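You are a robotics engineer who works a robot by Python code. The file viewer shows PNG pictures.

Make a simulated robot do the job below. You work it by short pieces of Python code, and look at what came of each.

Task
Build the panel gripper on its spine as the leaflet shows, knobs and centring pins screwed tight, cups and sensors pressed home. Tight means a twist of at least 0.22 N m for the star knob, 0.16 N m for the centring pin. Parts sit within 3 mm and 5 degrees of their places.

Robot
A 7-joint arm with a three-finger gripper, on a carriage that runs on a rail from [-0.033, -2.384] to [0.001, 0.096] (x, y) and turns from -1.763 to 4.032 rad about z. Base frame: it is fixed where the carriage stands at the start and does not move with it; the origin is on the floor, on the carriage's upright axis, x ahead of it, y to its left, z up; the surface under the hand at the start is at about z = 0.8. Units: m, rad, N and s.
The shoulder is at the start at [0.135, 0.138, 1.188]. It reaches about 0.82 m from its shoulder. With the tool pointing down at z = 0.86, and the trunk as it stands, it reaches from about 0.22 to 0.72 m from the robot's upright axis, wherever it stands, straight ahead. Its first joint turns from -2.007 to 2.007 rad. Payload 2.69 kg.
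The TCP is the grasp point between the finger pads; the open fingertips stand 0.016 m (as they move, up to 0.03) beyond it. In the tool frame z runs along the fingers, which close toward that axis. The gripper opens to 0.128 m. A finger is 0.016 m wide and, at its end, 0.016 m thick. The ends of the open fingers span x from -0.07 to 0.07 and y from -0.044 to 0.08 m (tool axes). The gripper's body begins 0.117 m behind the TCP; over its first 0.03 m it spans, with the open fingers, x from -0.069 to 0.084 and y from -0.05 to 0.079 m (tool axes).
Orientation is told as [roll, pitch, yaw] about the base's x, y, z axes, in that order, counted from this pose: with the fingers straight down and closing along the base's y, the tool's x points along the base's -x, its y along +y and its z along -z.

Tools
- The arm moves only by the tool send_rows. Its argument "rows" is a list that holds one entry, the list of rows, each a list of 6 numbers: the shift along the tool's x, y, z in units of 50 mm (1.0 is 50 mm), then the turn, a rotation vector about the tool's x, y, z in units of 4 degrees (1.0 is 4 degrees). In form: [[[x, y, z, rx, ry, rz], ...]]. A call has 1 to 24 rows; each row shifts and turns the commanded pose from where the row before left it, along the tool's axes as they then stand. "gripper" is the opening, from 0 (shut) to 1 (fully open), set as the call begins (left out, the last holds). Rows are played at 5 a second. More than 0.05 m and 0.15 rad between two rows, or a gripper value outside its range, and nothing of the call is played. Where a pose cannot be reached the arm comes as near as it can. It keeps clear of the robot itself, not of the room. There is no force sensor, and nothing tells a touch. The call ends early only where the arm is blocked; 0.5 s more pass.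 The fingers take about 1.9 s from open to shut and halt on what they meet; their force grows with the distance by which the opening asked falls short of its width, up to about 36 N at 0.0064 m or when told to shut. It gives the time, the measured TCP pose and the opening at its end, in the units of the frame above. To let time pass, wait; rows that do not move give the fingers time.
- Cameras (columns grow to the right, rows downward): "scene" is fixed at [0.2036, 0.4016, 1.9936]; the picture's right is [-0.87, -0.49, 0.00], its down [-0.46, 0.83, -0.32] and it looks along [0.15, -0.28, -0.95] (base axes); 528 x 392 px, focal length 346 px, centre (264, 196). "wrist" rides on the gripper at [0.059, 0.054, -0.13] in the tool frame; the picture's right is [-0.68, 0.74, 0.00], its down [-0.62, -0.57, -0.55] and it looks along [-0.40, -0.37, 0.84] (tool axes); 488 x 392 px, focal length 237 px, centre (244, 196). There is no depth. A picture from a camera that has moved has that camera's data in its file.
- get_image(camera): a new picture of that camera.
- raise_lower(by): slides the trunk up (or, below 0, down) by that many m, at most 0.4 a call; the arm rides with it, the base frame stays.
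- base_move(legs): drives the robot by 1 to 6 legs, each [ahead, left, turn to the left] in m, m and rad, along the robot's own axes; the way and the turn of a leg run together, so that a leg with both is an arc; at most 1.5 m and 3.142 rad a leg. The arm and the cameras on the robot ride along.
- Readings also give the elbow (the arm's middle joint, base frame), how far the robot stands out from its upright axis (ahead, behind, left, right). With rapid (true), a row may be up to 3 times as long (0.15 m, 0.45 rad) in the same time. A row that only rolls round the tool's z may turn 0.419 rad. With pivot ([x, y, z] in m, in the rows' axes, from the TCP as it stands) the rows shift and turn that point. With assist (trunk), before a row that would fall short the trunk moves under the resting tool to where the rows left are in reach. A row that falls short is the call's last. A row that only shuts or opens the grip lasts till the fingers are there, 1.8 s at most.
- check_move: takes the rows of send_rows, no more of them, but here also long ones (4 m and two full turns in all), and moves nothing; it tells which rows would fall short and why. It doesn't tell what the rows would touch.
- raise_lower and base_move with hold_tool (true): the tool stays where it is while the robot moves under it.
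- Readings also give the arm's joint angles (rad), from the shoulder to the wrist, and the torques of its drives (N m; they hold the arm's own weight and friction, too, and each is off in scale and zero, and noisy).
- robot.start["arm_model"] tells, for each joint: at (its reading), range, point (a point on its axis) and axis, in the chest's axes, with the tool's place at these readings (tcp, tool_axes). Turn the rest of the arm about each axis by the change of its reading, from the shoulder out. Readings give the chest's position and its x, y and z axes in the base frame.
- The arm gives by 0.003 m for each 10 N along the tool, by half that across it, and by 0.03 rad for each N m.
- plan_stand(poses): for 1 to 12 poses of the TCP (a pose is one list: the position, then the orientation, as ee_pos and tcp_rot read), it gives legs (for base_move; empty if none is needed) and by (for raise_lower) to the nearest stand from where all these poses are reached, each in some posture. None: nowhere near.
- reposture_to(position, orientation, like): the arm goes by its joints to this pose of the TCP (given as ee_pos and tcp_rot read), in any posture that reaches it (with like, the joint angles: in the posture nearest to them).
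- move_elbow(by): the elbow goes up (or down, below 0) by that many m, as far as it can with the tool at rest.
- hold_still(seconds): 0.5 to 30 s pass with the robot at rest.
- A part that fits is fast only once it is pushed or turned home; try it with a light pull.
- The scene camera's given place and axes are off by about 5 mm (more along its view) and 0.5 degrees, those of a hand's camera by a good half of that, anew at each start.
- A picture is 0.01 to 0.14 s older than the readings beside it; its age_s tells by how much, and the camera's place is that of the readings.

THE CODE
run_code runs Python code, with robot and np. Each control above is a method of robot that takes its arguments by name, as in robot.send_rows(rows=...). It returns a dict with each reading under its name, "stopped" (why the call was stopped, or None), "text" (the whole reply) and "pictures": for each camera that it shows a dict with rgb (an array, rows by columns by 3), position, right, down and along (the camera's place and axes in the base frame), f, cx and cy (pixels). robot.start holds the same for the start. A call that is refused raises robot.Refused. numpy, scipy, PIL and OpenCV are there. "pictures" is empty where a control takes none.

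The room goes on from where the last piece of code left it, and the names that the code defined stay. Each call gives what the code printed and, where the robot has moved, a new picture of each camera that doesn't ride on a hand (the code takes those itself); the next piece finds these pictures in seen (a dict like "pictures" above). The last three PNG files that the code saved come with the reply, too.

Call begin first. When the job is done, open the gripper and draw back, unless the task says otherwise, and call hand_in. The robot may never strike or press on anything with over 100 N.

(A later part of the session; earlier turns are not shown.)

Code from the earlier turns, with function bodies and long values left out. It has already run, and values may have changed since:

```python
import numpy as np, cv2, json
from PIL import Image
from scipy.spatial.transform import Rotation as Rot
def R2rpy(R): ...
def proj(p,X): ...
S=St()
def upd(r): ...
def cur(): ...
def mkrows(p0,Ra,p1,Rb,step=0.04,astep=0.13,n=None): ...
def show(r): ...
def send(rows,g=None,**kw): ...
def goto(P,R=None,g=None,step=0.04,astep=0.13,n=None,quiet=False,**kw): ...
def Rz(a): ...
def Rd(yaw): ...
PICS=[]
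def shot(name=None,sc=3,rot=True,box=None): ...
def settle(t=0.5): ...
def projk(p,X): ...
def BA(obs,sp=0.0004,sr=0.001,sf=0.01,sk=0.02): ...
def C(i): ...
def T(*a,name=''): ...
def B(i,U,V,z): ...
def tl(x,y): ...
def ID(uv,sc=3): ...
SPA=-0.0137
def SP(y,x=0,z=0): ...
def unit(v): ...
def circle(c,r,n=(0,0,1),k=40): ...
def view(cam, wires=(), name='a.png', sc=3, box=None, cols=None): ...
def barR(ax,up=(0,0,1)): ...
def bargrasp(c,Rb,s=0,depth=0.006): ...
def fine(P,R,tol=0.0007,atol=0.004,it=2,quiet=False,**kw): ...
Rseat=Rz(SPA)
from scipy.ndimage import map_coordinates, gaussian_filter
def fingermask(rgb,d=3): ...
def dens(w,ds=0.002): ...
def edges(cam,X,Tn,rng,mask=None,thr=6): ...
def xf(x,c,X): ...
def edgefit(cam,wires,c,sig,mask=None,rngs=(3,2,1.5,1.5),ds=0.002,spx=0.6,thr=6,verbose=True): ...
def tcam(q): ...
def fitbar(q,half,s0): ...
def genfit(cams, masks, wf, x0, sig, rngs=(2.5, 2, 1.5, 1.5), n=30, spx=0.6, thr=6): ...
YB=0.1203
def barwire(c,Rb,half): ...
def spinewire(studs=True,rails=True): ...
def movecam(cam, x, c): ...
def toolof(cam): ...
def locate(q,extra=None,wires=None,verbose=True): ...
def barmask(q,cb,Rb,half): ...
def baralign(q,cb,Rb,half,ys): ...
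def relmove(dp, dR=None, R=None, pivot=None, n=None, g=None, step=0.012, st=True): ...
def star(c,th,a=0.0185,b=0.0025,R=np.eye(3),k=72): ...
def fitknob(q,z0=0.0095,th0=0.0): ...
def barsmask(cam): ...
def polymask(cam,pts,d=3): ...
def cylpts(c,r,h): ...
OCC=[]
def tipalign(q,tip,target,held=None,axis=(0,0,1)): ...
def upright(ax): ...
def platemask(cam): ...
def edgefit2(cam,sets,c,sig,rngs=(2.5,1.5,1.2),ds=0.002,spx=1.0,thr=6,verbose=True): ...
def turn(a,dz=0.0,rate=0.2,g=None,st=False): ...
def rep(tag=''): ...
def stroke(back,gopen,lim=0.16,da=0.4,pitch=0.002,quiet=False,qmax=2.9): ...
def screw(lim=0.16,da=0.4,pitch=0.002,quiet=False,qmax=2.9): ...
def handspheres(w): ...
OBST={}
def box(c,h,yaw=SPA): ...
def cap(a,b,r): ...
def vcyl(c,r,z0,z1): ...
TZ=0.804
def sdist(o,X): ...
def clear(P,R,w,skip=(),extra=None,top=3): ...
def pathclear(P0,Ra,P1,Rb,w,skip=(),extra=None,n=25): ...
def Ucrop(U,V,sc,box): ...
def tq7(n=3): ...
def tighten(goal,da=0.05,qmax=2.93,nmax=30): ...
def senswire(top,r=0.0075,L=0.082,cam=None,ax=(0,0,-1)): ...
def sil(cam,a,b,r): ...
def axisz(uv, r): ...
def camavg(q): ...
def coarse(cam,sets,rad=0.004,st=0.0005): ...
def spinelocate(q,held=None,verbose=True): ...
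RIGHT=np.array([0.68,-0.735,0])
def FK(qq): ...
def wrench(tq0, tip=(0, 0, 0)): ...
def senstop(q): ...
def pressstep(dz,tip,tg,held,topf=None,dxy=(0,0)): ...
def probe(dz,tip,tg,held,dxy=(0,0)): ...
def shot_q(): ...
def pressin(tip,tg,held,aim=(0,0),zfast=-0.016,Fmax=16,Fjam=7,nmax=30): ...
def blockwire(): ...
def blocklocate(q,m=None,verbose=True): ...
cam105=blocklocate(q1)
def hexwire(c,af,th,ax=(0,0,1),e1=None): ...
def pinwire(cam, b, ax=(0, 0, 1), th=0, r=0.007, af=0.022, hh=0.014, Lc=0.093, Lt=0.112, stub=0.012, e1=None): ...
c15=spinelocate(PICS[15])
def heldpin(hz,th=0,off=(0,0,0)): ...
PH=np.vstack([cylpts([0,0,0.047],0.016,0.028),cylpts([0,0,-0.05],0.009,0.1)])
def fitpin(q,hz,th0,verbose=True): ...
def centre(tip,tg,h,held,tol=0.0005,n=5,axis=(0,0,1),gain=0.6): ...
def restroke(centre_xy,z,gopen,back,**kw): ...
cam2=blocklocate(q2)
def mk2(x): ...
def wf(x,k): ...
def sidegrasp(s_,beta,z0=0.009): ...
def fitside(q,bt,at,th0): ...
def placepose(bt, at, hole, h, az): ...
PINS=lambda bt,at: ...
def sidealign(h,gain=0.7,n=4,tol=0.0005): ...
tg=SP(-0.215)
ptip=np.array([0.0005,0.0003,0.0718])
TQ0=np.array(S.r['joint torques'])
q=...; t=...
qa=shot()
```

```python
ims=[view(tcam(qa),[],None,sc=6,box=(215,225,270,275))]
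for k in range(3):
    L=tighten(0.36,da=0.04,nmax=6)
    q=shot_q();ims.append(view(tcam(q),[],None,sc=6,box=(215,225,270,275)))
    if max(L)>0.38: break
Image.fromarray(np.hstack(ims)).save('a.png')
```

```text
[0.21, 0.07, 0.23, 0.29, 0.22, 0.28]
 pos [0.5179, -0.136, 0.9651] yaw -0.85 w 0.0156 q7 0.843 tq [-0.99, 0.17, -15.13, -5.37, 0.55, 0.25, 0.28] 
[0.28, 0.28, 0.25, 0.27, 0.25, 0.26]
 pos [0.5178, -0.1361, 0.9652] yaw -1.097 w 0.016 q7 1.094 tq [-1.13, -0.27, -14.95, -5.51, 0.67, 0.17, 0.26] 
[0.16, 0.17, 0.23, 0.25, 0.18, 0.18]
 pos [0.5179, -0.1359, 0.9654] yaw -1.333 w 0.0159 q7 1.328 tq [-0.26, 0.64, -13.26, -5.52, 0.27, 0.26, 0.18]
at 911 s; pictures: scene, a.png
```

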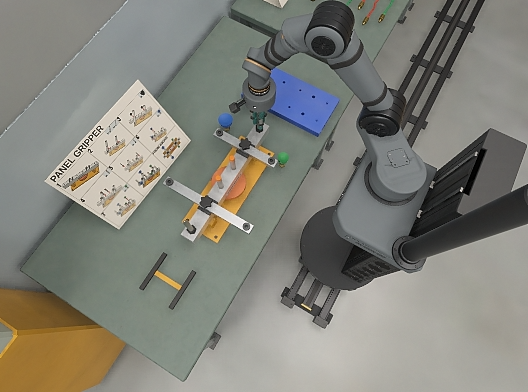

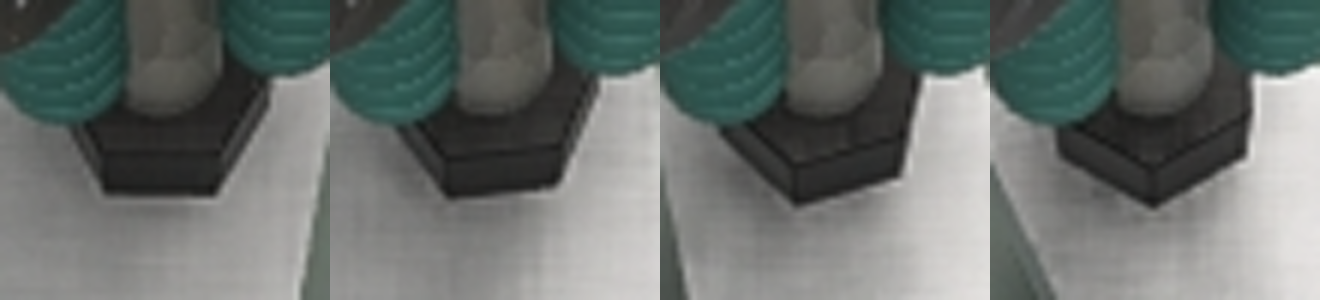

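```python
def fithex(q,cam,base):
    best=None;m=fingermask(q['rgb'],3);img=gaussian_filter(q['rgb'].astype(np.float32).mean(2),0.5)
    v=(cam['position']-base)[:2];az=np.arctan2(v[1],v[0]);sc=[]
    for th in np.radians(np.arange(0,60,1.)):
        hb=hexwire(base,0.026,th);ht=hexwire(base+[0,0,0.015],0.026,th);X=[];Tn=[]
        for i in range(6):
            w=hb[i:i+2] if np.cos(th+np.pi/6+i*np.pi/3-az)>0.13 else ht[i:i+2]
            a,b_=dens(w,0.001);X.append(a);Tn.append(b_)
        X=np.vstack(X);Tn=np.vstack(Tn);P=proj(cam,X);t=proj(cam,X+Tn*1e-4)-P;t/=np.linalg.norm(t,axis=1,keepdims=True);N=np.stack([-t[:,1],t[:,0]],1)
        ok=~m[P[:,1].astype(int),P[:,0].astype(int)]
        g=np.abs(map_coordinates(img,(P+N)[:,::-1].T-.5,order=1)-map_coordinates(img,(P-N)[:,::-1].T-.5,order=1))
        sc.append(g[ok].sum())
    return np.radians(np.argmax(sc)),np.round(np.max(sc)/np.median(sc),2)
def hexgrip(tg):
    q=shot();cam=spinelocate(q,PH[:0] if False else cylpts([0,0,0.05],0.02,0.03));th,c_=fithex(q,cam,tg);print(np.degrees(th),c_)
    view(cam,[hexwire(tg,0.026,th),hexwire(tg+[0,0,0.015],0.026,th)],'a.png',sc=6,box=(200,200,290,290))
    # finger azimuths are 90deg+yaw (mod 120); flats face th+30deg (mod 60)
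    p,R=toolof(cam);y0=R2rpy(R)[2];want=th+np.pi/6-np.pi/2
    y1=y0+(want-y0+np.pi/6)%(np.pi/3)-np.pi/6
    return p,R,Rd(y1)
send([[0]*6],g=0.36);settle()
p,R,Rh=hexgrip(tg);print(R2rpy(R),R2rpy(Rh),clear(tg+[0,0,0.0335],Rh,0.046,top=4))
```

```text
pic 124
  fix [-0.3 -0.1  0.5  0.4 -0.2  0.1]
1.0 1.56
[ 0.0039 -0.0018 -1.3423] [ 0.      0.     -1.0297] [(2.1, 'spine'), (47.5, 'knobR'), (49.2, 'barR'), (77.9, 'green1')]
at 913 s; pictures: scene, a.png
```

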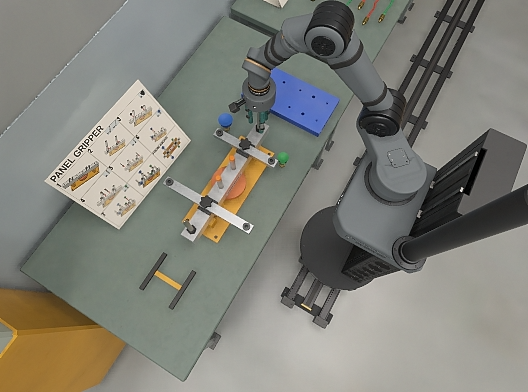

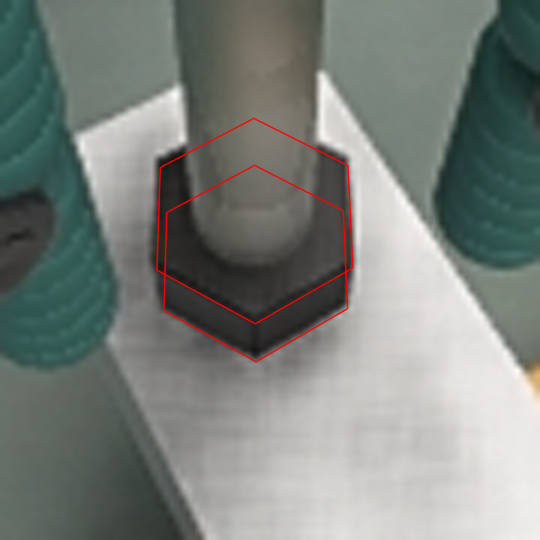

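```python
def hextighten(tg,p,R,Rh,goal=0.35):
    global TQ0
    TQ0=np.array(S.r['joint torques'])
    relmove(tg+[0,0,0.042]-p,Rh@R.T,step=0.008)
    q=shot_q();cam,t,ax=tipalign(q,[0,0,0],tg,cylpts([0,0,-0.07],0.016,0.11))
    e=tg+[0,0,0.035]-t;e[:2]*=0.7;relmove(e,step=0.004)
    q=shot_q();cam,t,ax=tipalign(q,[0,0,0],tg,cylpts([0,0,-0.07],0.016,0.11));print(wrench(TQ0))
    send([[0]*6],g=0.26);send([[0]*6],g=0.0);settle();rep();print(wrench(TQ0))
    qa=shot_q();L=tighten(goal,da=0.03,nmax=14);qb=shot_q()
    Image.fromarray(np.hstack([view(tcam(k),[],None,sc=6,box=(205,190,285,270)) for k in(qa,qb)])).save('a.png')
hextighten(tg,p,R,Rh)
```

```text
fix [ 0.2  0.2  0.8  0.5 -0.3  0. ]
tip rel. target mm [-0.6 -0.1 42.3] tilt deg [-0.24  0.14] q7 1.044 tq [0.37, 0.4, -13.33, -4.29, -0.01, -0.06, -0.03]
  fix [ 0.5 -0.7  0.3  0.4 -0.5 -0.1]
tip rel. target mm [-0.1  0.3 35.7] tilt deg [-0.17  0.07] q7 1.049 tq [0.24, 0.29, -13.18, -3.92, -0.02, -0.06, -0.02]
[ 2.4949 -0.117  -0.8566  0.0776  0.726   0.0155]
 pos [0.5192, -0.1362, 0.9386] yaw -1.023 w 0.0305 q7 1.047 tq [-0.67, -0.63, -13.44, -4.45, 0.45, -0.01, 0.1] 
[ 2.0395 -2.6497 -1.3713  0.0228  0.6082  0.1349]
[0.84]
 pos [0.5192, -0.1362, 0.9386] yaw -1.028 w 0.0305 q7 1.052 tq [-0.12, -0.55, -13.33, -3.85, 1.14, 0.39, 0.84]
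at 919 s; pictures: scene, a.png
```

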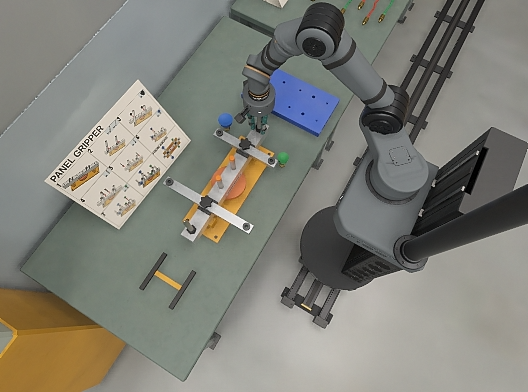

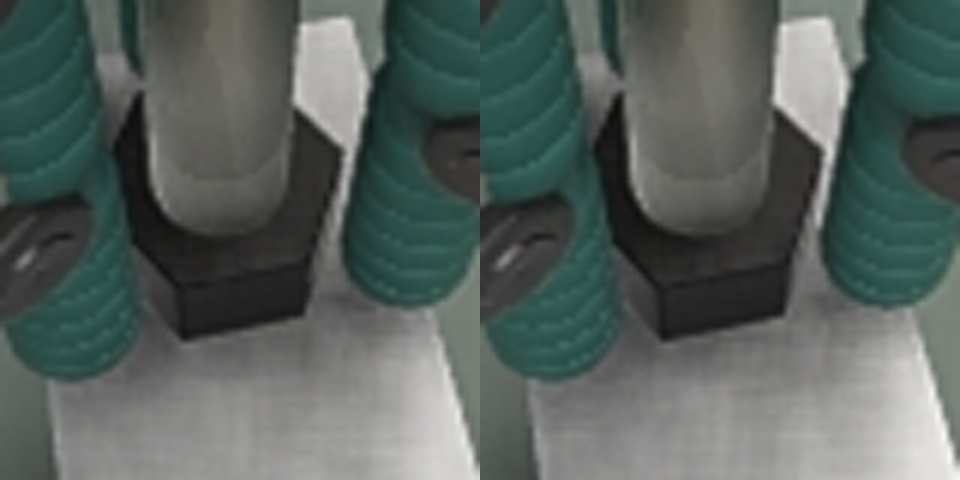

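```python
turn(-0.022);rep()
send([[0]*6],g=0.36);settle();relmove([0,0,0.125],step=0.02)
OBST['pinR']=vcyl(SP(-0.215),0.012,0.9,1.018);OCC.append(cylpts(SP(-0.215),0.015,0.018));OCC.append(cylpts(SP(-0.215),0.0085,0.115))
# cup geometry from the side views
c118=blocklocate(PICS[118]);c117=blocklocate(PICS[117])
CUP=dict(blue1=np.array([0.6522,-0.118]),blue2=np.array([0.6143,-0.2536]),green1=np.array([0.3934,-0.0887]),green2=np.array([0.6763,-0.4816]))
def ruler(xy): return [np.array([[xy[0],xy[1],z]]) for z in np.arange(0.804,0.895,0.01)]
def upview(cam,w,box,sc): return np.rot90(view(cam,w,None,sc,box),-1)
a=upview(c118,ruler(CUP['blue2']),(210,245,300,305),8);b=upview(c117,ruler(CUP['green2']),(245,18,335,78),8);c=upview(c117,ruler(CUP['blue1']),(225,255,315,315),8)
Image.fromarray(np.hstack([a,b,c])).save('a.png')
```

```text
pos [0.5192, -0.1361, 0.9386] yaw -1.026 w 0.0305 q7 1.052 tq [-1.13, -0.69, -13.81, -4.5, 0.77, -0.17, 0.19] 
  fix [-1.9 -1.4 -1.2 -0.3 -1.8 -0.4]
  fix [-1.5 -1.7 -1.  -0.2 -0.8  0.1]
at 923 s; pictures: scene, a.png
```

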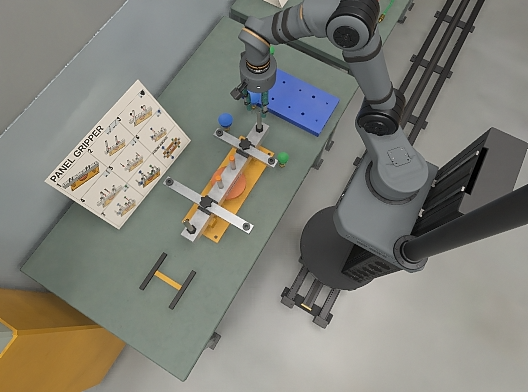

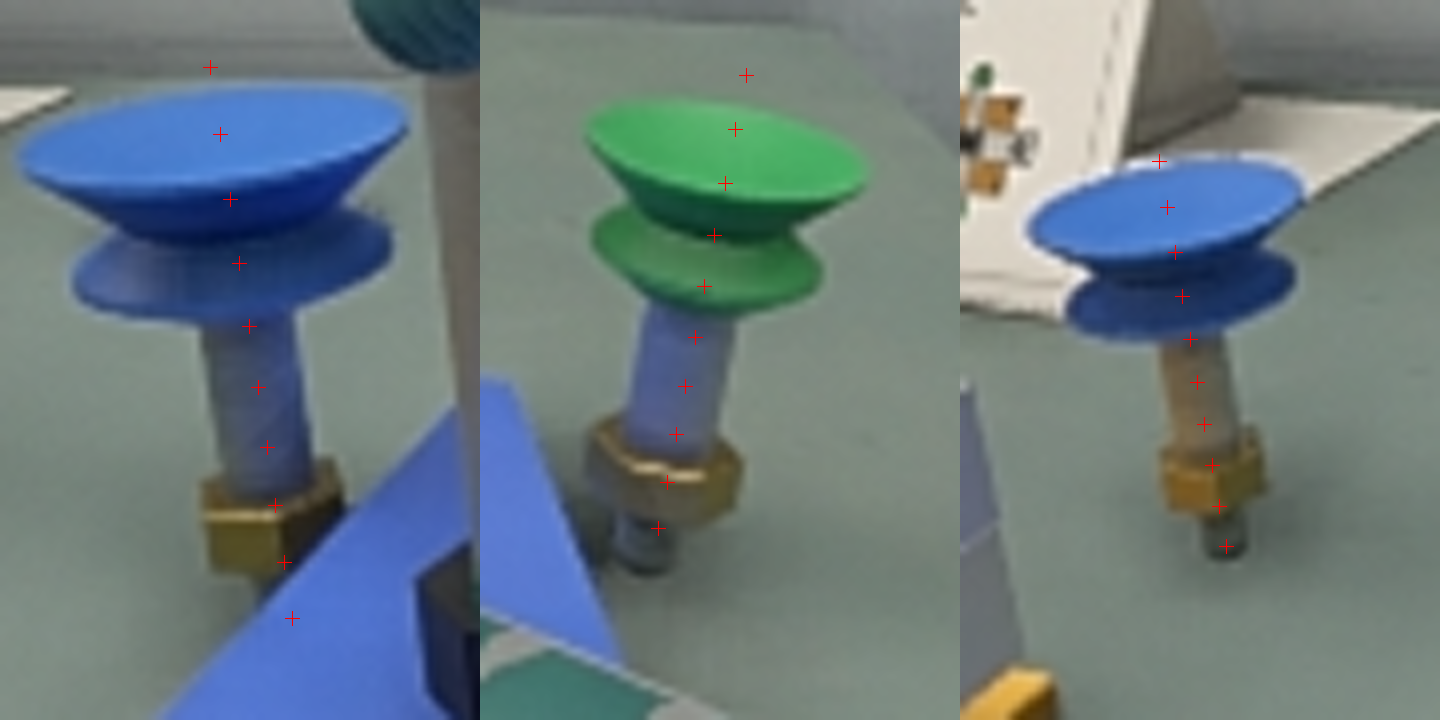

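```python
goto([0.50,-0.10,1.10],Rd(0.74),quiet=True,g=1.0);settle()
r=upd(robot.base_move(legs=[[0,0.12,0]]));show(r)
VW=[]
for P,yw in [([0.50,0.02,1.07],0.74),([0.42,0.2,1.0],0.74),([0.62,0.25,1.06],-0.8),([0.62,0.10,1.02],2.3),([0.42,0.08,1.02],2.3),([0.62,0.04,1.02],-0.8),([0.42,0.05,1.02],-0.8)]:
    P=np.array(P);R=Rd(yw);p0,Ra=cur()
    way=[(P,R)]
    if pathclear(p0,Ra,P,R,0.128)[0][0]<20: way=[(np.r_[p0[:2],1.09],Ra),(np.r_[P[:2],1.09],R),(P,R)]
    cl=[];pp,RR=p0,Ra
    for a,b_ in way: cl.append(pathclear(pp,RR,a,b_,0.128)[0]);pp,RR=a,b_
    print(P,cl)
    if min(cl)[0]<15: continue
    for a,b_ in way: goto(a,b_,quiet=True);settle()
    VW.append(shot())
cams=[spinelocate(q) for q in VW]
ims=[view(c,barwire(SP(YB,0,0.02),Rseat,0.15)+barwire(SP(-YB,0,0.02),Rseat,0.105),None,sc=1) for c in cams]
while len(ims)<8: ims.append(ims[0]*0)
Image.fromarray(np.vstack([np.hstack(ims[:4]),np.hstack(ims[4:8])])).save('a.png')
```

```text
t 928.4 pos [0.5009, 0.0155, 1.1004] rot [0.002, -0.003, 0.738] w 0.1283 q [0.768, -1.045, 0.316, 1.791, -0.33, 1.211, -0.794] stop None
[0.5  0.02 1.07] [(77.9, 'sensR')]
pic 125
[0.42 0.2  1.  ] [(29.1, 'sensL')]
pic 126
[0.62 0.25 1.06] [(30.6, 'knobL'), (54.3, 'pinL'), (32.7, 'pinL')]
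pic 127
[0.62 0.1  1.02] [(30.1, 'sensL')]
pic 128
[0.42 0.08 1.02] [(39.1, 'sensR'), (87.5, 'sensR'), (29.4, 'sensR')]
pic 129
[0.62 0.04 1.02] [(29.1, 'sensR'), (87.3, 'sensR'), (29.4, 'sensR')]
pic 130
[0.42 0.05 1.02] [(20.9, 'sensL')]
pic 131
  fix [-0.3  0.2  0.2 -0.2 -0.   0.8]
  fix [ 0.4 -1.   0.4 -0.1  0.2 -0.2]
  fix [-0.  -1.1  0.7  0.4  0.2  1.2]
  fix [ 0.5 -1.9 -0.   0.4  0.4  0.3]
  fix [ 0.6 -0.4 -0.1 -0.3 -0.4  0.5]
  fix [-0.6 -0.1  0.3 -0.   0.1  0.4]
  fix [-0.1 -0.7  0.4  0.   0.1  0.6]
at 959 s; pictures: scene, a.png
```

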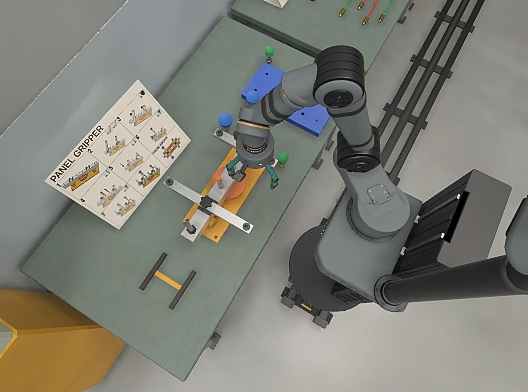

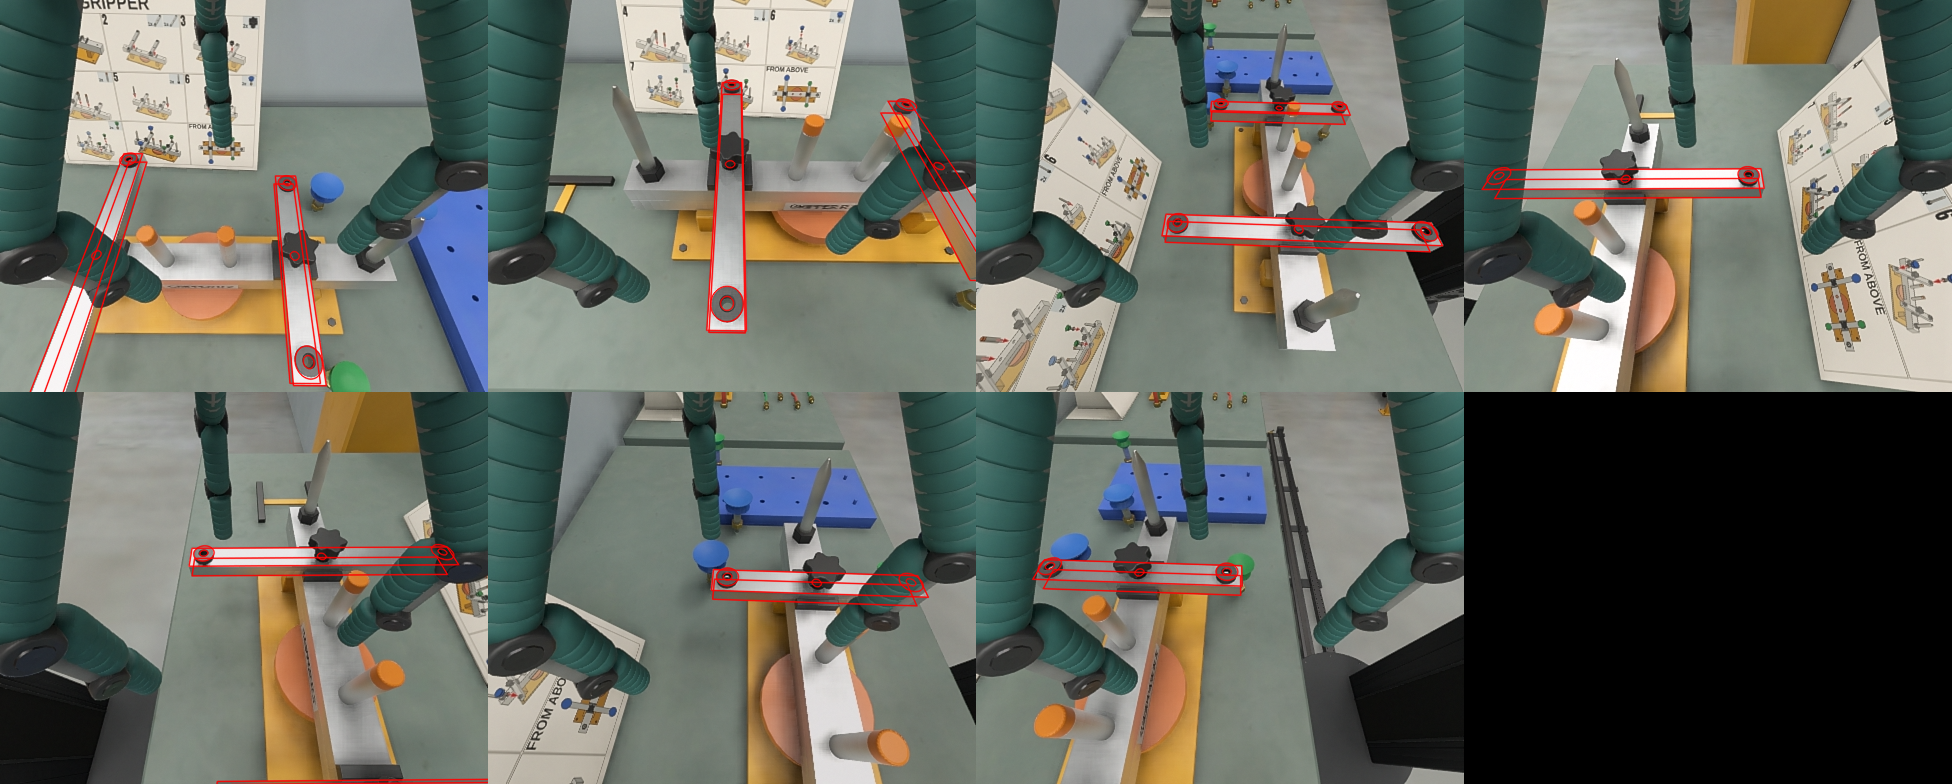

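```python
def occmask(c):
    m=fingermask(c['rgb'],4)
    for o_ in OCC: m|=polymask(c,o_,2)
    return m
ms=[occmask(c) for c in cams]
BAR={}
for nm,y,half in[('L',YB,0.15),('R',-YB,0.105)]:
    def mk(x): return SP(y,0,0.02)+x[:3],Rz(SPA+x[3])@Rot.from_euler('y',x[4]).as_matrix()
    def wf(x,k):
        c,R=mk(x);L=half+0.018;w=0.0151
        o=[np.array([[-L,-w,0],[L,-w,0],[L,w,0],[-L,w,0],[-L,-w,0]])]
        for s_ in(-1,1): o+=[circle([s_*x[5],0,x[6]],x[7]),circle([s_*x[5],0,x[6]],x[8])]
        return [c+a@R.T for a in o]
    x=genfit(cams,ms,wf,[0,0,0,0,0,half,0.007,0.0127,0.005],[.002]*3+[.02,.01]+[.001]*4,n=50)
    c,R=mk(x);BAR[nm]=(c,R,x[5],x[6])
SOCK={nm+k:BAR[nm][0]+BAR[nm][1]@[s_*BAR[nm][2],0,BAR[nm][3]] for nm in BAR for k,s_ in(('near',-1),('far',1))}
print(SOCK)
BARW=[]
for nm,half in[('L',0.15),('R',0.105)]:
    w=barwire(BAR[nm][0],BAR[nm][1],half);BARW+=[w[0]]
BARW+=[circle(v,0.0127) for v in SOCK.values()]
CR_=dict(blue1=0.026,blue2=0.026,green1=0.021,green2=0.021)
cs=dict(blue1=[cams[0],cams[5],C(2),C(4),C(6),C(7)],blue2=[cams[5],cams[6],C(2),C(3),cam2,c118],green1=[C(2),C(4),C(7),c15,spinelocate(PICS[30])],green2=[C(2),C(5),c117,cam105,cams[6]])
CUP3={}
for n,cc in cs.items():
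    x=genfit(cc,[fingermask(c['rgb'],3) if n[0]=='b' else np.zeros((392,488),bool) for c in cc],lambda x,k:[circle(np.r_[CUP[n],0.883]+x[:3],x[3],k=60)],[0,0,0,CR_[n]],[.003]*4,rngs=(3,2,1.5,1.2))
    CUP3[n]=np.r_[CUP[n],0.883]+x[:3];CR_[n]=x[3]
print(CUP3,CR_)
```

```text
genfit n 1143 med 0.3 
  x [-0.0003 -0.0004  0.0004  0.0002  0.0017  0.1503  0.0072  0.0127  0.0053] 
  sd [0.04 0.04 0.08 0.35 0.46 0.07 0.12 0.06 0.07]
genfit n 1117 med 0.24 
  x [ 0.0007  0.0002  0.0001 -0.0038  0.0016  0.1051  0.0074  0.0126  0.0047] 
  sd [0.04 0.07 0.1  0.78 0.86 0.08 0.12 0.06 0.08]
{'Lnear': array([0.3719, 0.2015, 0.9303]), 'Lfar': array([0.6725, 0.1975, 0.9298]), 'Rnear': array([ 0.4148, -0.0386,  0.93  ]), 'Rfar': array([ 0.625 , -0.0423,  0.9297])}
  fix [ 0.7 -0.1  0.4 -0.7  0.2  1.7]
genfit n 347 med 0.11 
  x [0.0001 0.0003 0.0019 0.0271] 
  sd [0.12 0.1  0.13 0.07]
genfit n 306 med 0.18 
  x [-0.0004  0.0001  0.0015  0.0272] 
  sd [0.16 0.12 0.12 0.08]
genfit n 289 med 0.2 
  x [-0.0002 -0.0003  0.0018  0.0201] 
  sd [0.09 0.09 0.11 0.06]
genfit n 288 med 0.21 
  x [-0.0085  0.0044  0.0006  0.0201] 
  sd [0.32 0.22 0.19 0.11]
{'blue1': array([ 0.6523, -0.1177,  0.8849]), 'blue2': array([ 0.6139, -0.2535,  0.8845]), 'green1': array([ 0.3932, -0.089 ,  0.8848]), 'green2': array([ 0.6678, -0.4772,  0.8836])} {'blue1': np.float64(0.027125585514960297), 'blue2': np.float64(0.02719178157191918), 'green1': np.float64(0.020117992797329835), 'green2': np.float64(0.02010298052796868)}
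at 959 s; pictures: none, as the robot has not moved
```

```python
def cupwire(top,r,ax=(0,0,1),cam=None):
    ax=unit(ax);top=np.array(top,float)
    o=[circle(top,r,ax,60),circle(top-ax*0.020,r*0.83,ax),circle(top-ax*0.0565,0.011,ax),circle(top-ax*0.0675,0.011,ax),circle(top-ax*0.0805,0.0047,ax)]
    return o
def rimfit(q,top,r,cam=None,sig=(.003,.003,.0005)):
    cam=cam or camavg(q);m=fingermask(q['rgb'],3) if CUPCOL=='b' else greenmask(q['rgb'])
    x=genfit([cam],[m],lambda x,k:[circle(top+x[:3],r,k=90)],[0,0,0],sig,rngs=(3,2,1.5,1.2));return cam,top+x
def greenmask(rgb,d=3):
    f=gaussian_filter(rgb.astype(np.float32),(0.7,0.7,0));r,g,b=f[...,0],f[...,1],f[...,2]
    m=(g>r*1.35+3)&(b>r*1.2)&(g>b*0.95)&(g<b*1.3)
    m=cv2.morphologyEx(m.astype(np.uint8),cv2.MORPH_OPEN,np.ones((3,3),np.uint8))
    return cv2.dilate(m,np.ones((2*d+1,2*d+1),np.uint8))>0
for n in CUP3: OBST[n]=vcyl(CUP3[n],CR_[n],TZ,0.886)
CUPCOL='b';name='blue1';top=CUP3[name];rr=0.0271
for yw in(-50,-35,55,70,85): print(yw,clear(top+[0,0,0.008],Rd(np.radians(yw)),0.074,skip=(name,),top=2))
Rc=Rd(np.radians(60));Ph=np.r_[top[:2],1.09]
p0,Ra=cur();print(pathclear(p0,Ra,np.r_[p0[:2],1.09],Ra,0.128),pathclear(np.r_[p0[:2],1.09],Ra,Ph,Rc,0.128),pathclear(Ph,Rc,top+[0,0,0.008],Rc,0.074,skip=(name,)))
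goto(np.r_[p0[:2],1.09],Ra,quiet=True);goto(Ph,Rc,g=0.58,quiet=True);settle()
fine(top+[0,0,0.05],Rc,it=0,step=0.025)
q=shot();cam,tc_=rimfit(q,top,rr);print((tc_-top)*1000)
view(cam,cupwire(tc_,rr),'a.png',sc=5,box=(150,150,340,300));
```

```text
-50 [(30.3, 'barR'), (50.0, 'spine')]
-35 [(30.1, 'barR'), (47.3, 'spine')]
55 [(13.1, 'pinR'), (19.1, 'barR')]
70 [(24.1, 'pinR'), (30.3, 'barR')]
85 [(30.1, 'barR'), (42.9, 'pinR')]
((40.6, 'sensL'), np.float64(0.0)) ((55.2, 'pinR'), np.float64(0.67)) ((15.6, 'pinR'), np.float64(1.0))
t 966.1 pos [0.6525, -0.1171, 0.9359] rot [-0.006, 0.0, 1.05] w 0.0742 q [0.724, -0.632, 1.042, 1.157, -0.3, 1.1, -1.438] stop None
   err [0.2 0.6 1. ] [-0.17 -0.3   0.16]
pic 132
genfit n 88 med 0.1 
  x [ 0.0007 -0.0007  0.0003] 
  sd [0.15 0.09 0.32]
[ 0.6987 -0.6705  0.294 ]
at 966 s; pictures: scene, a.png
```

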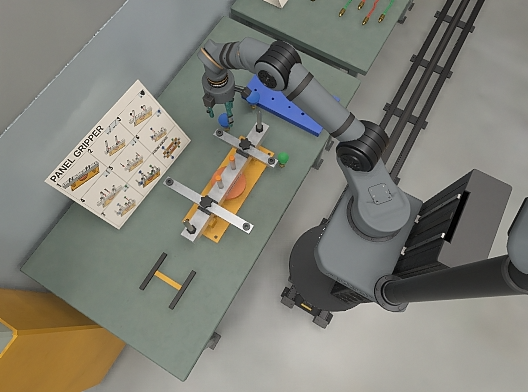

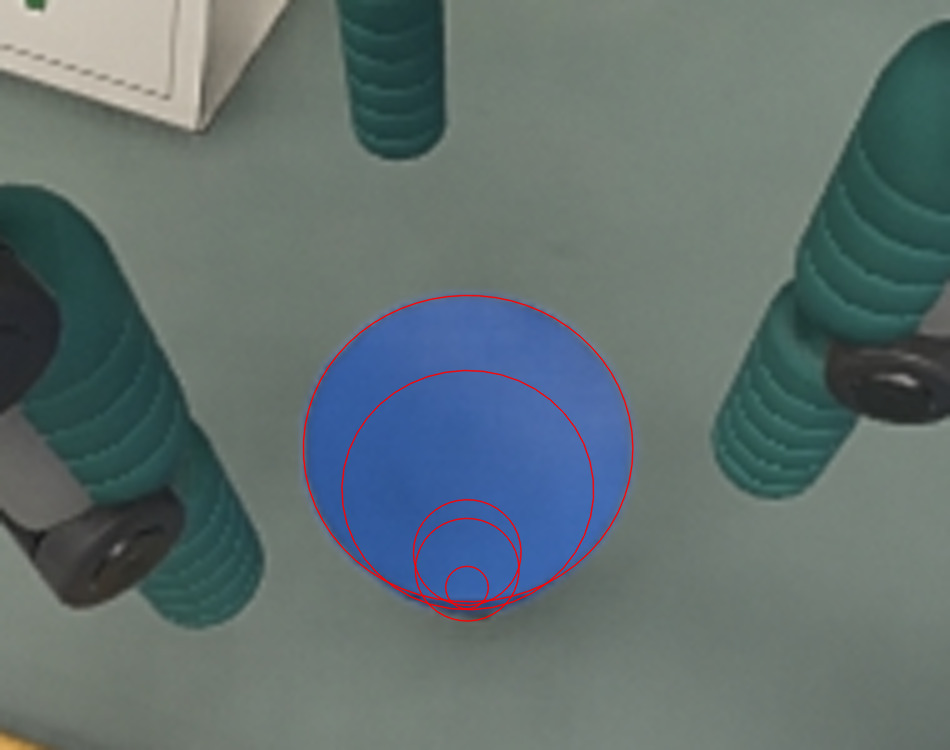

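```python
def rimtool(q,z0,r,sz=0.0006,c0=(0,0)):
    cam=tcam(q);m=fingermask(q['rgb'],3) if CUPCOL=='b' else greenmask(q['rgb'])
    x=genfit([cam],[m],lambda x,k:[circle(np.array([c0[0],c0[1],z0])+x[:3],r,k=90)],[0,0,0],(.003,.003,sz),rngs=(4,3,2,1.5,1.2));return np.array([c0[0],c0[1],z0])+x
def gripcup(top,cam,Rc,rr,gpre):
    p,R=toolof(cam)
    relmove(top+[0,0,0.008]-p,Rc@R.T,step=0.012)
    for i in range(4):
        q=shot_q();p,R=toolof(camavg(q));c=rimtool(q,p[2]-top[2]-0.0005,rr);e=c-0.00045*RIGHT;print('rim in tool',np.round(c*1000,1))
        if np.linalg.norm(e[:2])<0.0007 or i==3: break
        relmove(0.6*(R@[e[0],e[1],0]))
    send([[0]*6],g=gpre);send([[0]*6],g=0.0);settle();rep()
    qa=shot();c1=rimtool(qa,c[2],rr,0.002);print('gripped',np.round(c1*1000,1))
    return c,c1,qa
Rc=Rd(np.radians(78))
c0,c1,qa=gripcup(tc_,cam,Rc,rr,0.47)
if 0.048<S.r['grip_width']<0.057:
    relmove([0,0,0.012],step=0.004,st=False);relmove([0,0,0.04],step=0.015);rep()
q=shot()
Image.fromarray(np.hstack([view(tcam(k),cupwire(c1,rr,(0,0,-1)),None,sc=5,box=(175,150,315,285)) for k in(qa,q)])).save('a.png')
```

```text
genfit n 86 med 0.11 
  x [-0.0003 -0.0002  0.0002] 
  sd [0.12 0.11 0.24]
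rim in tool [-0.3 -0.2  6.8]
 pos [0.6535, -0.1189, 0.8933] yaw 1.36 w 0.05 q7 -1.738 tq [0.26, 0.39, -17.17, -5.58, -0.04, 0.04, -0.02] 
pic 133
genfit n 44 med 0.11 
  x [-0.0005  0.0005 -0.0001] 
  sd [0.28 0.31 0.52]
gripped [-0.5  0.5  6.7]
 pos [0.6511, -0.1176, 0.9438] yaw 1.36 w 0.05 q7 -1.772 tq [0.18, 0.35, -17.24, -5.91, -0.06, 0.07, -0.01] 
pic 134
at 972 s; pictures: scene, a.png
```

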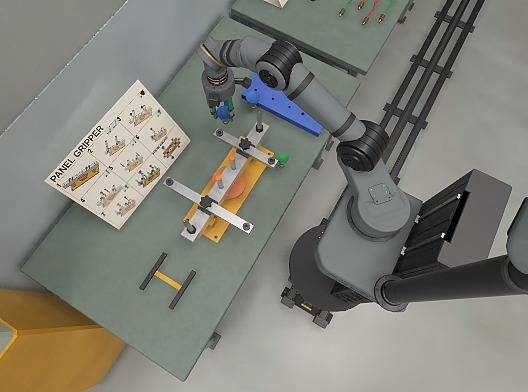

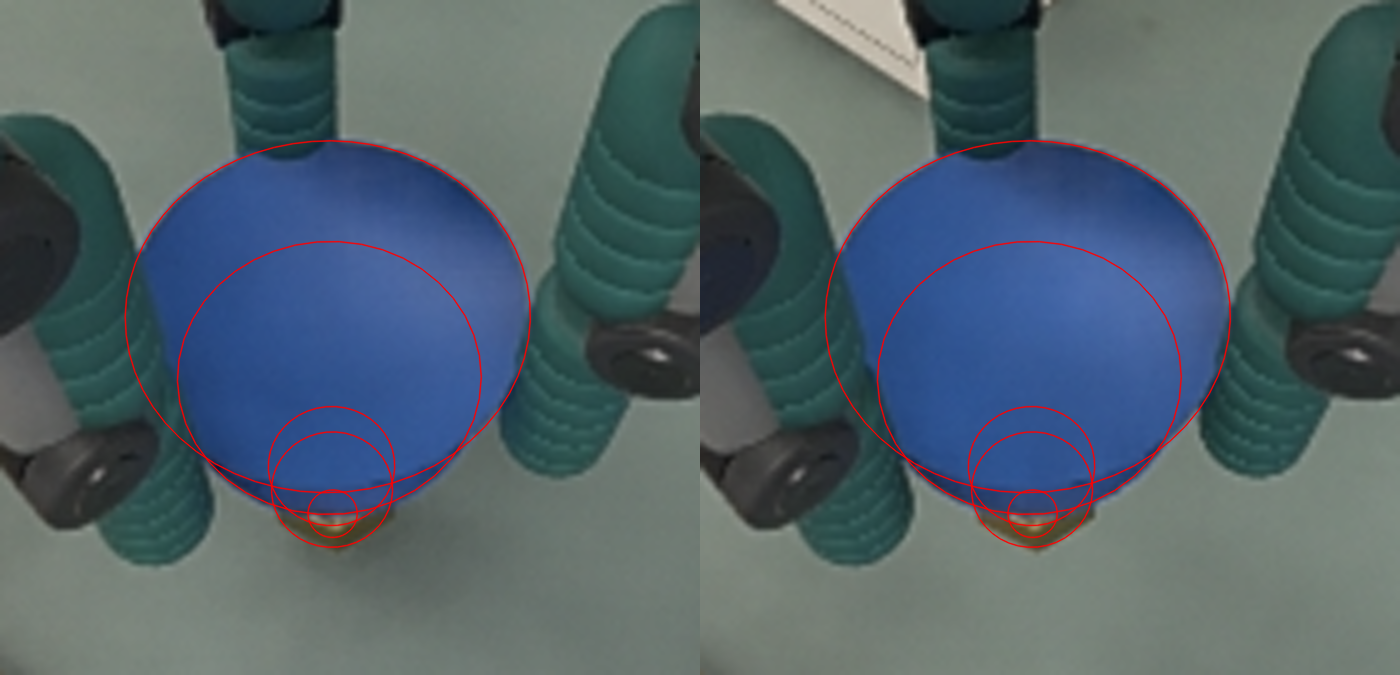

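```python
del OBST[name]
def cupheld(c,rr): return np.vstack([cylpts(c,rr,0.022),cylpts(c+[0,0,0.022],0.012,0.06)])
def cupspheres(c,rr): return np.array([[0,0,c[2]+z,r] for z,r in[(0.01,rr),(0.04,0.01),(0.062,0.012),(0.076,0.005)]])
def carry(way,w,ex):
    for P,R in way:
        cl=pathclear(*cur(),np.array(P),R,w,extra=ex);ck=robot.check_move(rows=[mkrows(*cur(),np.array(P),R)[:24]])['text'];print(cl,ck)
        assert cl[0][0]>8 and ck.startswith('every')
        goto(P,R,quiet=True,step=0.03);settle()
ctip=np.array([-0.0002,-0.0001,c1[2]+0.0808]);CH=cupheld(c1,rr);tg=SOCK['Lfar'];Rq=Rd(1.9)
p0,Ra=cur()
carry([(np.r_[p0[:2],1.07],Ra),(np.r_[tg[:2],1.07],Rq),(tg+[0,0,ctip[2]+0.016],Rq)],0.05,cupspheres(c1,rr))
q,cam,t,ax=centre(ctip,tg,0.004,CH)
view(cam,BARW+spinewire()+[t],'a.png',sc=3,box=(60,100,420,392));
```

```text
((33.8, 'barR'), np.float64(0.0)) every row is in reach
((52.7, 'barR'), np.float64(0.21)) every row is in reach
((16.2, 'barL'), np.float64(1.0)) every row is in reach
  fix [-0.1 -1.1  0.7  0.   0.3 -0.1]
tip rel. target mm [ 0.6  2.7 16. ] tilt deg [-0.31 -0.19] q7 -1.998 tq [0.35, 0.12, -17.99, -6.18, -0.07, -0.03, -0.01]
  fix [-0.7 -2.4  0.7 -0.2  0.3 -0.3]
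tip rel. target mm [1.3 1.  5.2] tilt deg [ 0.08 -0.05] q7 -1.967 tq [0.24, 0.09, -17.99, -6.44, -0.02, -0.01, -0.08]
  fix [-0.4 -1.9  0.8 -0.1  0.4 -0.2]
tip rel. target mm [0.5 0.7 3.1] tilt deg [0.09 0.01] q7 -1.962 tq [0.11, 0.23, -17.74, -6.39, -0.03, -0.02, -0.01]
  fix [-0.3 -1.6  0.6 -0.1  0.4 -0.2]
tip rel. target mm [ 1.  -0.   3.5] tilt deg [0.08 0.  ] q7 -1.965 tq [0.43, 0.27, -17.71, -6.29, -0.01, 0.0, -0.04]
  fix [ 0.3 -1.1  0.7 -0.   0.4 -0.4]
tip rel. target mm [ 0.2 -0.6  4.5] tilt deg [0.07 0.02] q7 -1.963 tq [0.36, 0.02, -17.64, -6.46, -0.01, -0.08, 0.0]
  fix [-0.4 -1.3  0.5 -0.2  0.4 -0.3]
tip rel. target mm [-0.2  0.5  4. ] tilt deg [ 0.05 -0.01] q7 -1.962 tq [0.27, 0.35, -17.66, -6.4, -0.03, -0.01, -0.02]
at 984 s; pictures: scene, a.png
```

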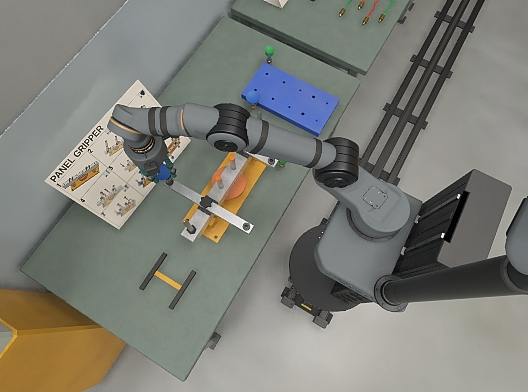

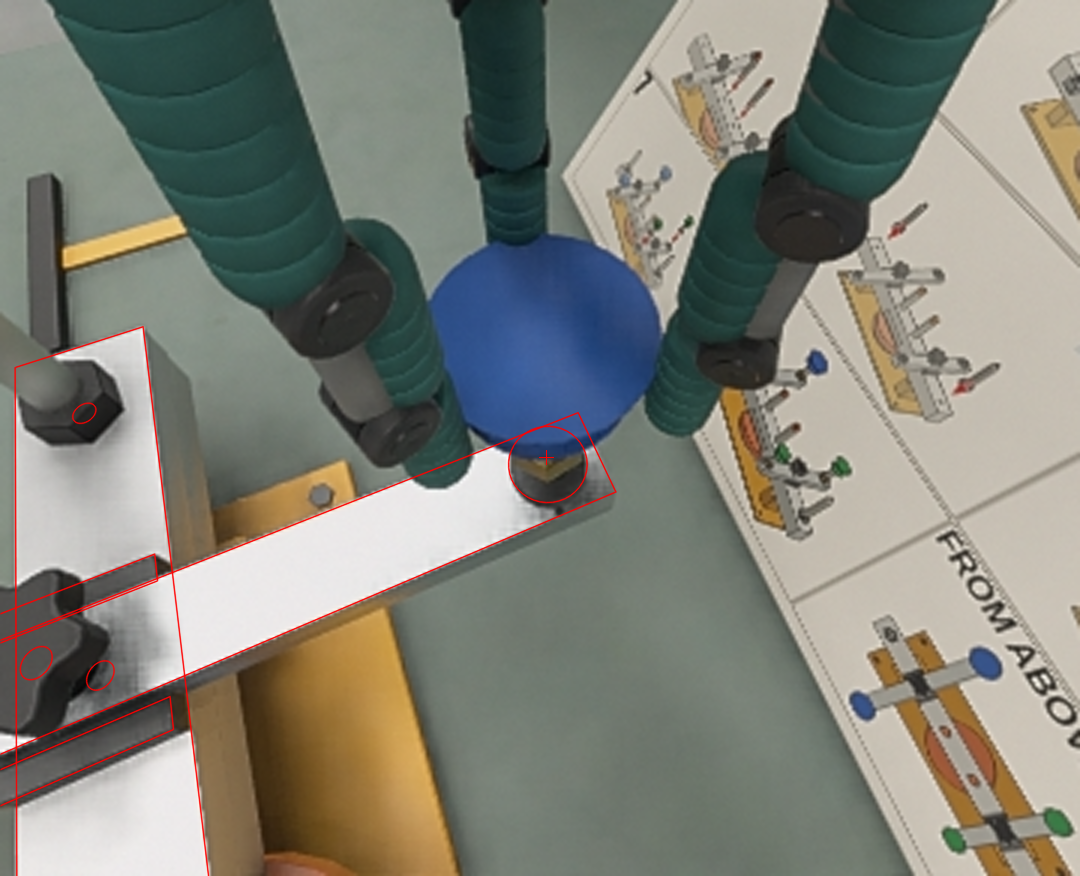

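```python
TQ0=np.array(S.r['joint torques'])
def presscup(tip,tg,held,rr,c1,Fmax=14,nmax=26):
    q=shot_q();cam=spinelocate(q,held,verbose=False);p,R=toolof(cam);t=p+R@tip
    for i in range(nmax):
        z=(t-tg)[2];dxy=0.35*(tg-t)[:2] if z>-0.001 else np.zeros(2)
        q,cam,t,F=probe(0.002 if z>-0.006 else 0.001,tip,tg,held,dxy)
        if S.r.get('stopped') or F[2]>Fmax or ((t-tg)[2]>-0.004 and F[2]>5): break
    c=rimtool(q,c1[2],rr,0.002);print('rim in tool',np.round(c*1000,1),'rim z',toolof(cam)[0][2]-c[2])
    return q,cam,t,F
q,cam,t,F=presscup(ctip,tg,CH,rr,c1)
view(cam,[],'a.png',sc=5,box=(175,150,315,285));
```

```text
dz-2.0 tip [ 0.1 -0.2  1.2] Fz now 0.2 F [0.1 0.2 0.7] M [-0.13  0.14] 
  dz-2.0 tip [ 0.5 -0.   0.3] Fz now 1.1 F [0.4 0.5 0.6] M [-0.01  0.05] 
  dz-2.0 tip [ 0.5  0.7 -1. ] Fz now 2.1 F [2.3 2.5 3.3] M [-0.19  0.48] 
  dz-2.0 tip [ 0.2  0.8 -4.2] Fz now 0.8 F [1.7 2.1 0.2] M [-0.05  0.12] 
  dz-2.0 tip [ 0.2  0.8 -6. ] Fz now 0.5 F [1.6 1.4 1. ] M [ 0.06 -0.06] 
  dz-1.0 tip [ 0.3  0.7 -7. ] Fz now -0.9 F [ 2.5  1.6 -0. ] M [-0.03  0.21] 
  dz-1.0 tip [ 0.3  0.8 -7.9] Fz now 1.9 F [2.4 1.7 1. ] M [-0.15  0.2 ] 
  dz-1.0 tip [ 0.4  0.6 -9.5] Fz now 0.7 F [ 0.7  1.1 -0. ] M [ 0.34 -0.44] 
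  dz-1.0 tip [ 0.3  0.7 -9.6] Fz now 1.2 F [2.  2.  0.3] M [-0.11  0.14] 
  dz-1.0 tip [  0.3   0.8 -10.5] Fz now 0.7 F [2.5 1.6 1.1] M [-0.01  0.27] 
  dz-1.0 tip [  0.3   0.7 -11.5] Fz now 1.5 F [2.1 1.4 1.3] M [-0.07  0.08] 
  dz-1.0 tip [  0.2   0.8 -12.7] Fz now 0.7 F [2.  0.9 1. ] M [0.12 0.03] 
  dz-1.0 tip [  0.8   0.5 -13.9] Fz now 0.7 F [ 3.5  0.5 -0.1] M [ 0.35 -0.36] 
  dz-1.0 tip [  0.8   0.4 -13.7] Fz now 2.9 F [4.4 0.8 3. ] M [0.26 0.83] 
  dz-1.0 tip [  0.8   0.5 -13.9] Fz now 5.5 F [3.  0.5 4.3] M [ 0.23 -0.08] 
  dz-1.0 tip [  0.8   0.5 -13.8] Fz now 7.8 F [3.5 1.  5.3] M [ 0.26 -0.16] 
  dz-1.0 tip [  0.8   0.5 -13.6] Fz now 8.3 F [ 4.7  0.6 10.7] M [0.26 0.84] 
  dz-1.0 tip [  0.9   0.4 -13.6] Fz now 10.7 F [3.  0.5 9.6] M [ 0.31 -0.32] 
  dz-1.0 tip [  1.    0.4 -13.6] Fz now 12.5 F [ 3.3  0.4 11.8] M [ 0.21 -0.1 ] 
  dz-1.0 tip [  1.1   0.5 -13.8] Fz now 14.8 F [ 4.3  0.5 13.6] M [0.2  0.49] 
  dz-1.0 tip [  1.2   0.5 -13.8] Fz now 16.6 F [ 4.6  0.6 15.6] M [0.12 0.66] 
genfit n 49 med 0.07 
  x [-0.001   0.0002  0.0007] 
  sd [0.17 0.2  0.37]
rim in tool [-1.   0.2  7.4] rim z 0.996035768274128
at 1003 s; pictures: scene, a.png
```

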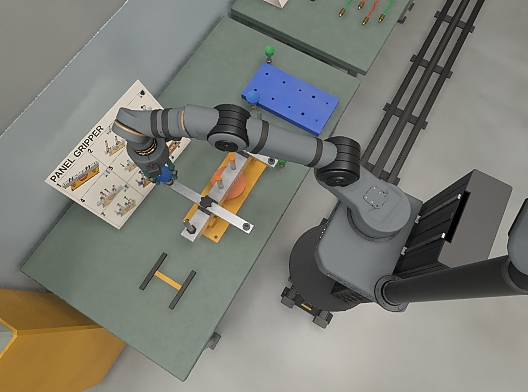

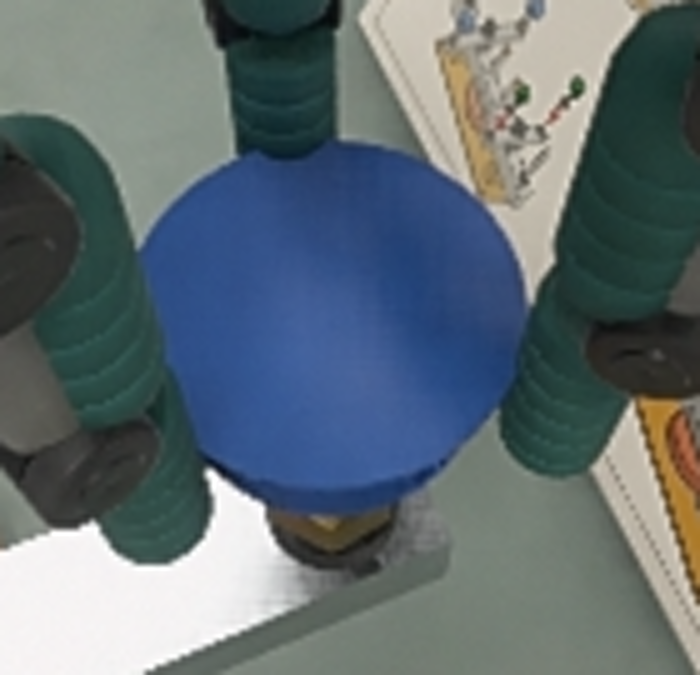

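```python
def pulltest(tip,tg,held,zhome,Flim=-2.6):
    F=wrench(TQ0,tip)
    for i in range(16):
        dz=0.002 if F[2]>6 else (0.001 if F[2]>2 else 0.0005)
        q,cam,t,F=probe(-dz,tip,tg,held)
        if F[2]<Flim or (t-tg)[2]>zhome+0.001: break
    return q,cam,t,F
q,cam,t,F=pulltest(ctip,tg,CH,-0.0138)
```

```text
dz+2.0 tip [  1.2   0.5 -13.8] Fz now 11.4 F [ 3.8  0.2 12.2] M [0.25 0.72] 
  dz+2.0 tip [  1.2   0.5 -13.9] Fz now 7.1 F [2.8 0.3 7.7] M [ 0.12 -0.11] 
  dz+2.0 tip [  1.2   0.6 -13.9] Fz now 5.7 F [4.2 0.5 3.1] M [ 0.53 -0.36] 
  dz+1.0 tip [  1.2   0.5 -13.9] Fz now 3.4 F [5.3 0.5 4.4] M [0.32 0.65] 
  dz+1.0 tip [  1.2   0.5 -13.8] Fz now 1.9 F [6.  1.1 2.1] M [0.24 0.74] 
  dz+1.0 tip [  1.2   0.4 -13.7] Fz now -1.3 F [ 2.9 -0.3 -2.1] M [0.54 0.1 ] 
  dz+0.5 tip [  1.2   0.4 -13.7] Fz now -2.1 F [ 3.7  0.  -4. ] M [ 0.69 -0.39]
at 1009 s; pictures: scene
```

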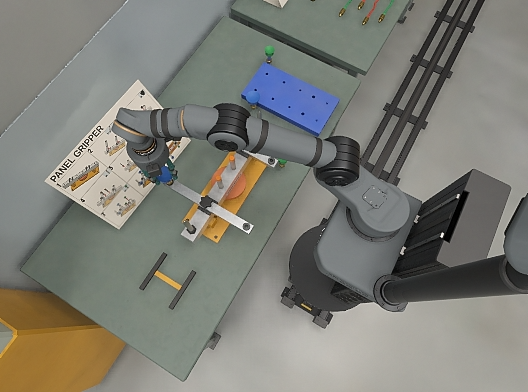

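```python
def finishcup(tip,tg,held,key,rr,gopen):
    probe(0.003,tip,tg,held);probe(-0.0008,tip,tg,held)
    send([[0]*6],g=gopen);settle();relmove([0,0,0.07],step=0.015)
    OBST['cup'+key]=vcyl(tg,rr,0.93,0.998);OCC.append(np.vstack([cylpts(tg+[0,0,0.045],rr,0.023),cylpts(tg,0.012,0.01)]))
finishcup(ctip,tg,CH,'Lfar',rr,0.56)
name='blue2';top=CUP3[name]
print([(yw,clear(top+[0,0,0.008],Rd(np.radians(yw)),0.074,skip=(name,),top=1)[0]) for yw in range(0,120,15)])
```

```text
dz-3.0 tip [  1.3   0.4 -13.7] Fz now 2.3 F [4.2 0.7 1.7] M [ 0.21 -0.28] 
  dz+0.8 tip [  1.2   0.4 -13.9] Fz now 1.5 F [4.9 0.4 2.6] M [0.33 0.46] 
[(0, (29.4, 'pinR')), (15, (32.5, 'block')), (30, (32.5, 'block')), (45, (32.5, 'block')), (60, (32.5, 'block')), (75, (32.5, 'block')), (90, (32.5, 'block')), (105, (32.5, 'block'))]
at 1014 s; pictures: scene
```

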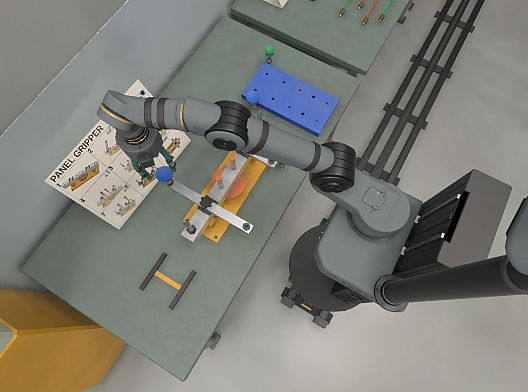

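```python
def fetchcup(name,rr,Rc,gopen,gpre,zt=1.08):
    top=CUP3[name];p0,Ra=cur();w=gopen*0.128
    send([[0]*6],g=gopen)
    carry([(np.r_[p0[:2],zt],Ra),(np.r_[top[:2],zt],Rc),(top+[0,0,0.05],Rc)],w,None)
    q=shot();cam,tc_=rimfit(q,top,rr);print('rim vs map',(tc_-top)*1000)
    view(cam,cupwire(tc_,rr),'b.png',sc=4,box=(170,170,320,300))
    return cam,tc_
def liftcup(tc_,cam,Rc,rr,gpre):
    c0,c1,qa=gripcup(tc_,cam,Rc,rr,gpre)
    if 2*rr-0.007<S.r['grip_width']<2*rr+0.002:
        relmove([0,0,0.012],step=0.004,st=False);relmove([0,0,0.04],step=0.012);rep()
    q=shot()
    Image.fromarray(np.hstack([view(tcam(k),cupwire(np.r_[c0[:2],c1[2]],rr,(0,0,-1)),None,sc=5,box=(185,160,305,280)) for k in(qa,q)])).save('a.png')
    return c0,c1
Rc=Rd(np.radians(95))
cam,tc_=fetchcup(name,rr,Rc,0.58,0.47)
assert np.linalg.norm(tc_-CUP3[name])<0.003
c0,c1=liftcup(tc_,cam,Rc,rr,0.47)
```

```text
((46.8, 'cupLfar'), np.float64(0.0)) every row is in reach
((52.7, 'cupLfar'), np.float64(0.12)) every row is in reach
((24.0, 'blue2'), np.float64(1.0)) every row is in reach
pic 135
genfit n 88 med 0.07 
  x [ 0.0002 -0.0005  0.    ] 
  sd [0.12 0.14 0.31]
rim vs map [ 0.1501 -0.51    0.01  ]
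genfit n 90 med 0.09 
  x [ 0.0007  0.0004 -0.0005] 
  sd [0.11 0.11 0.24]
rim in tool [0.7 0.4 8.2]
genfit n 88 med 0.09 
  x [-0.0006  0.0001  0.    ] 
  sd [0.12 0.11 0.24]
rim in tool [-0.6  0.1  8. ]
genfit n 88 med 0.09 
  x [0.0009 0.0005 0.0003] 
  sd [0.11 0.11 0.24]
rim in tool [0.9 0.5 8. ]
genfit n 89 med 0.09 
  x [0.0008 0.0004 0.0003] 
  sd [0.11 0.11 0.24]
rim in tool [0.8 0.4 7.9]
 pos [0.615, -0.2532, 0.8927] yaw 1.653 w 0.0501 q7 -2.283 tq [0.08, 0.37, -17.1, -5.37, -0.05, 0.03, -0.04] 
pic 136
genfit n 63 med 0.08 
  x [ 0.0008  0.0001 -0.0001] 
  sd [0.14 0.17 0.33]
gripped [0.8 0.1 7.8]
 pos [0.6145, -0.2539, 0.9451] yaw 1.653 w 0.0501 q7 -2.328 tq [0.27, 0.19, -17.46, -5.71, -0.06, 0.03, 0.0] 
pic 137
at 1031 s; pictures: scene, b.png, a.png
```

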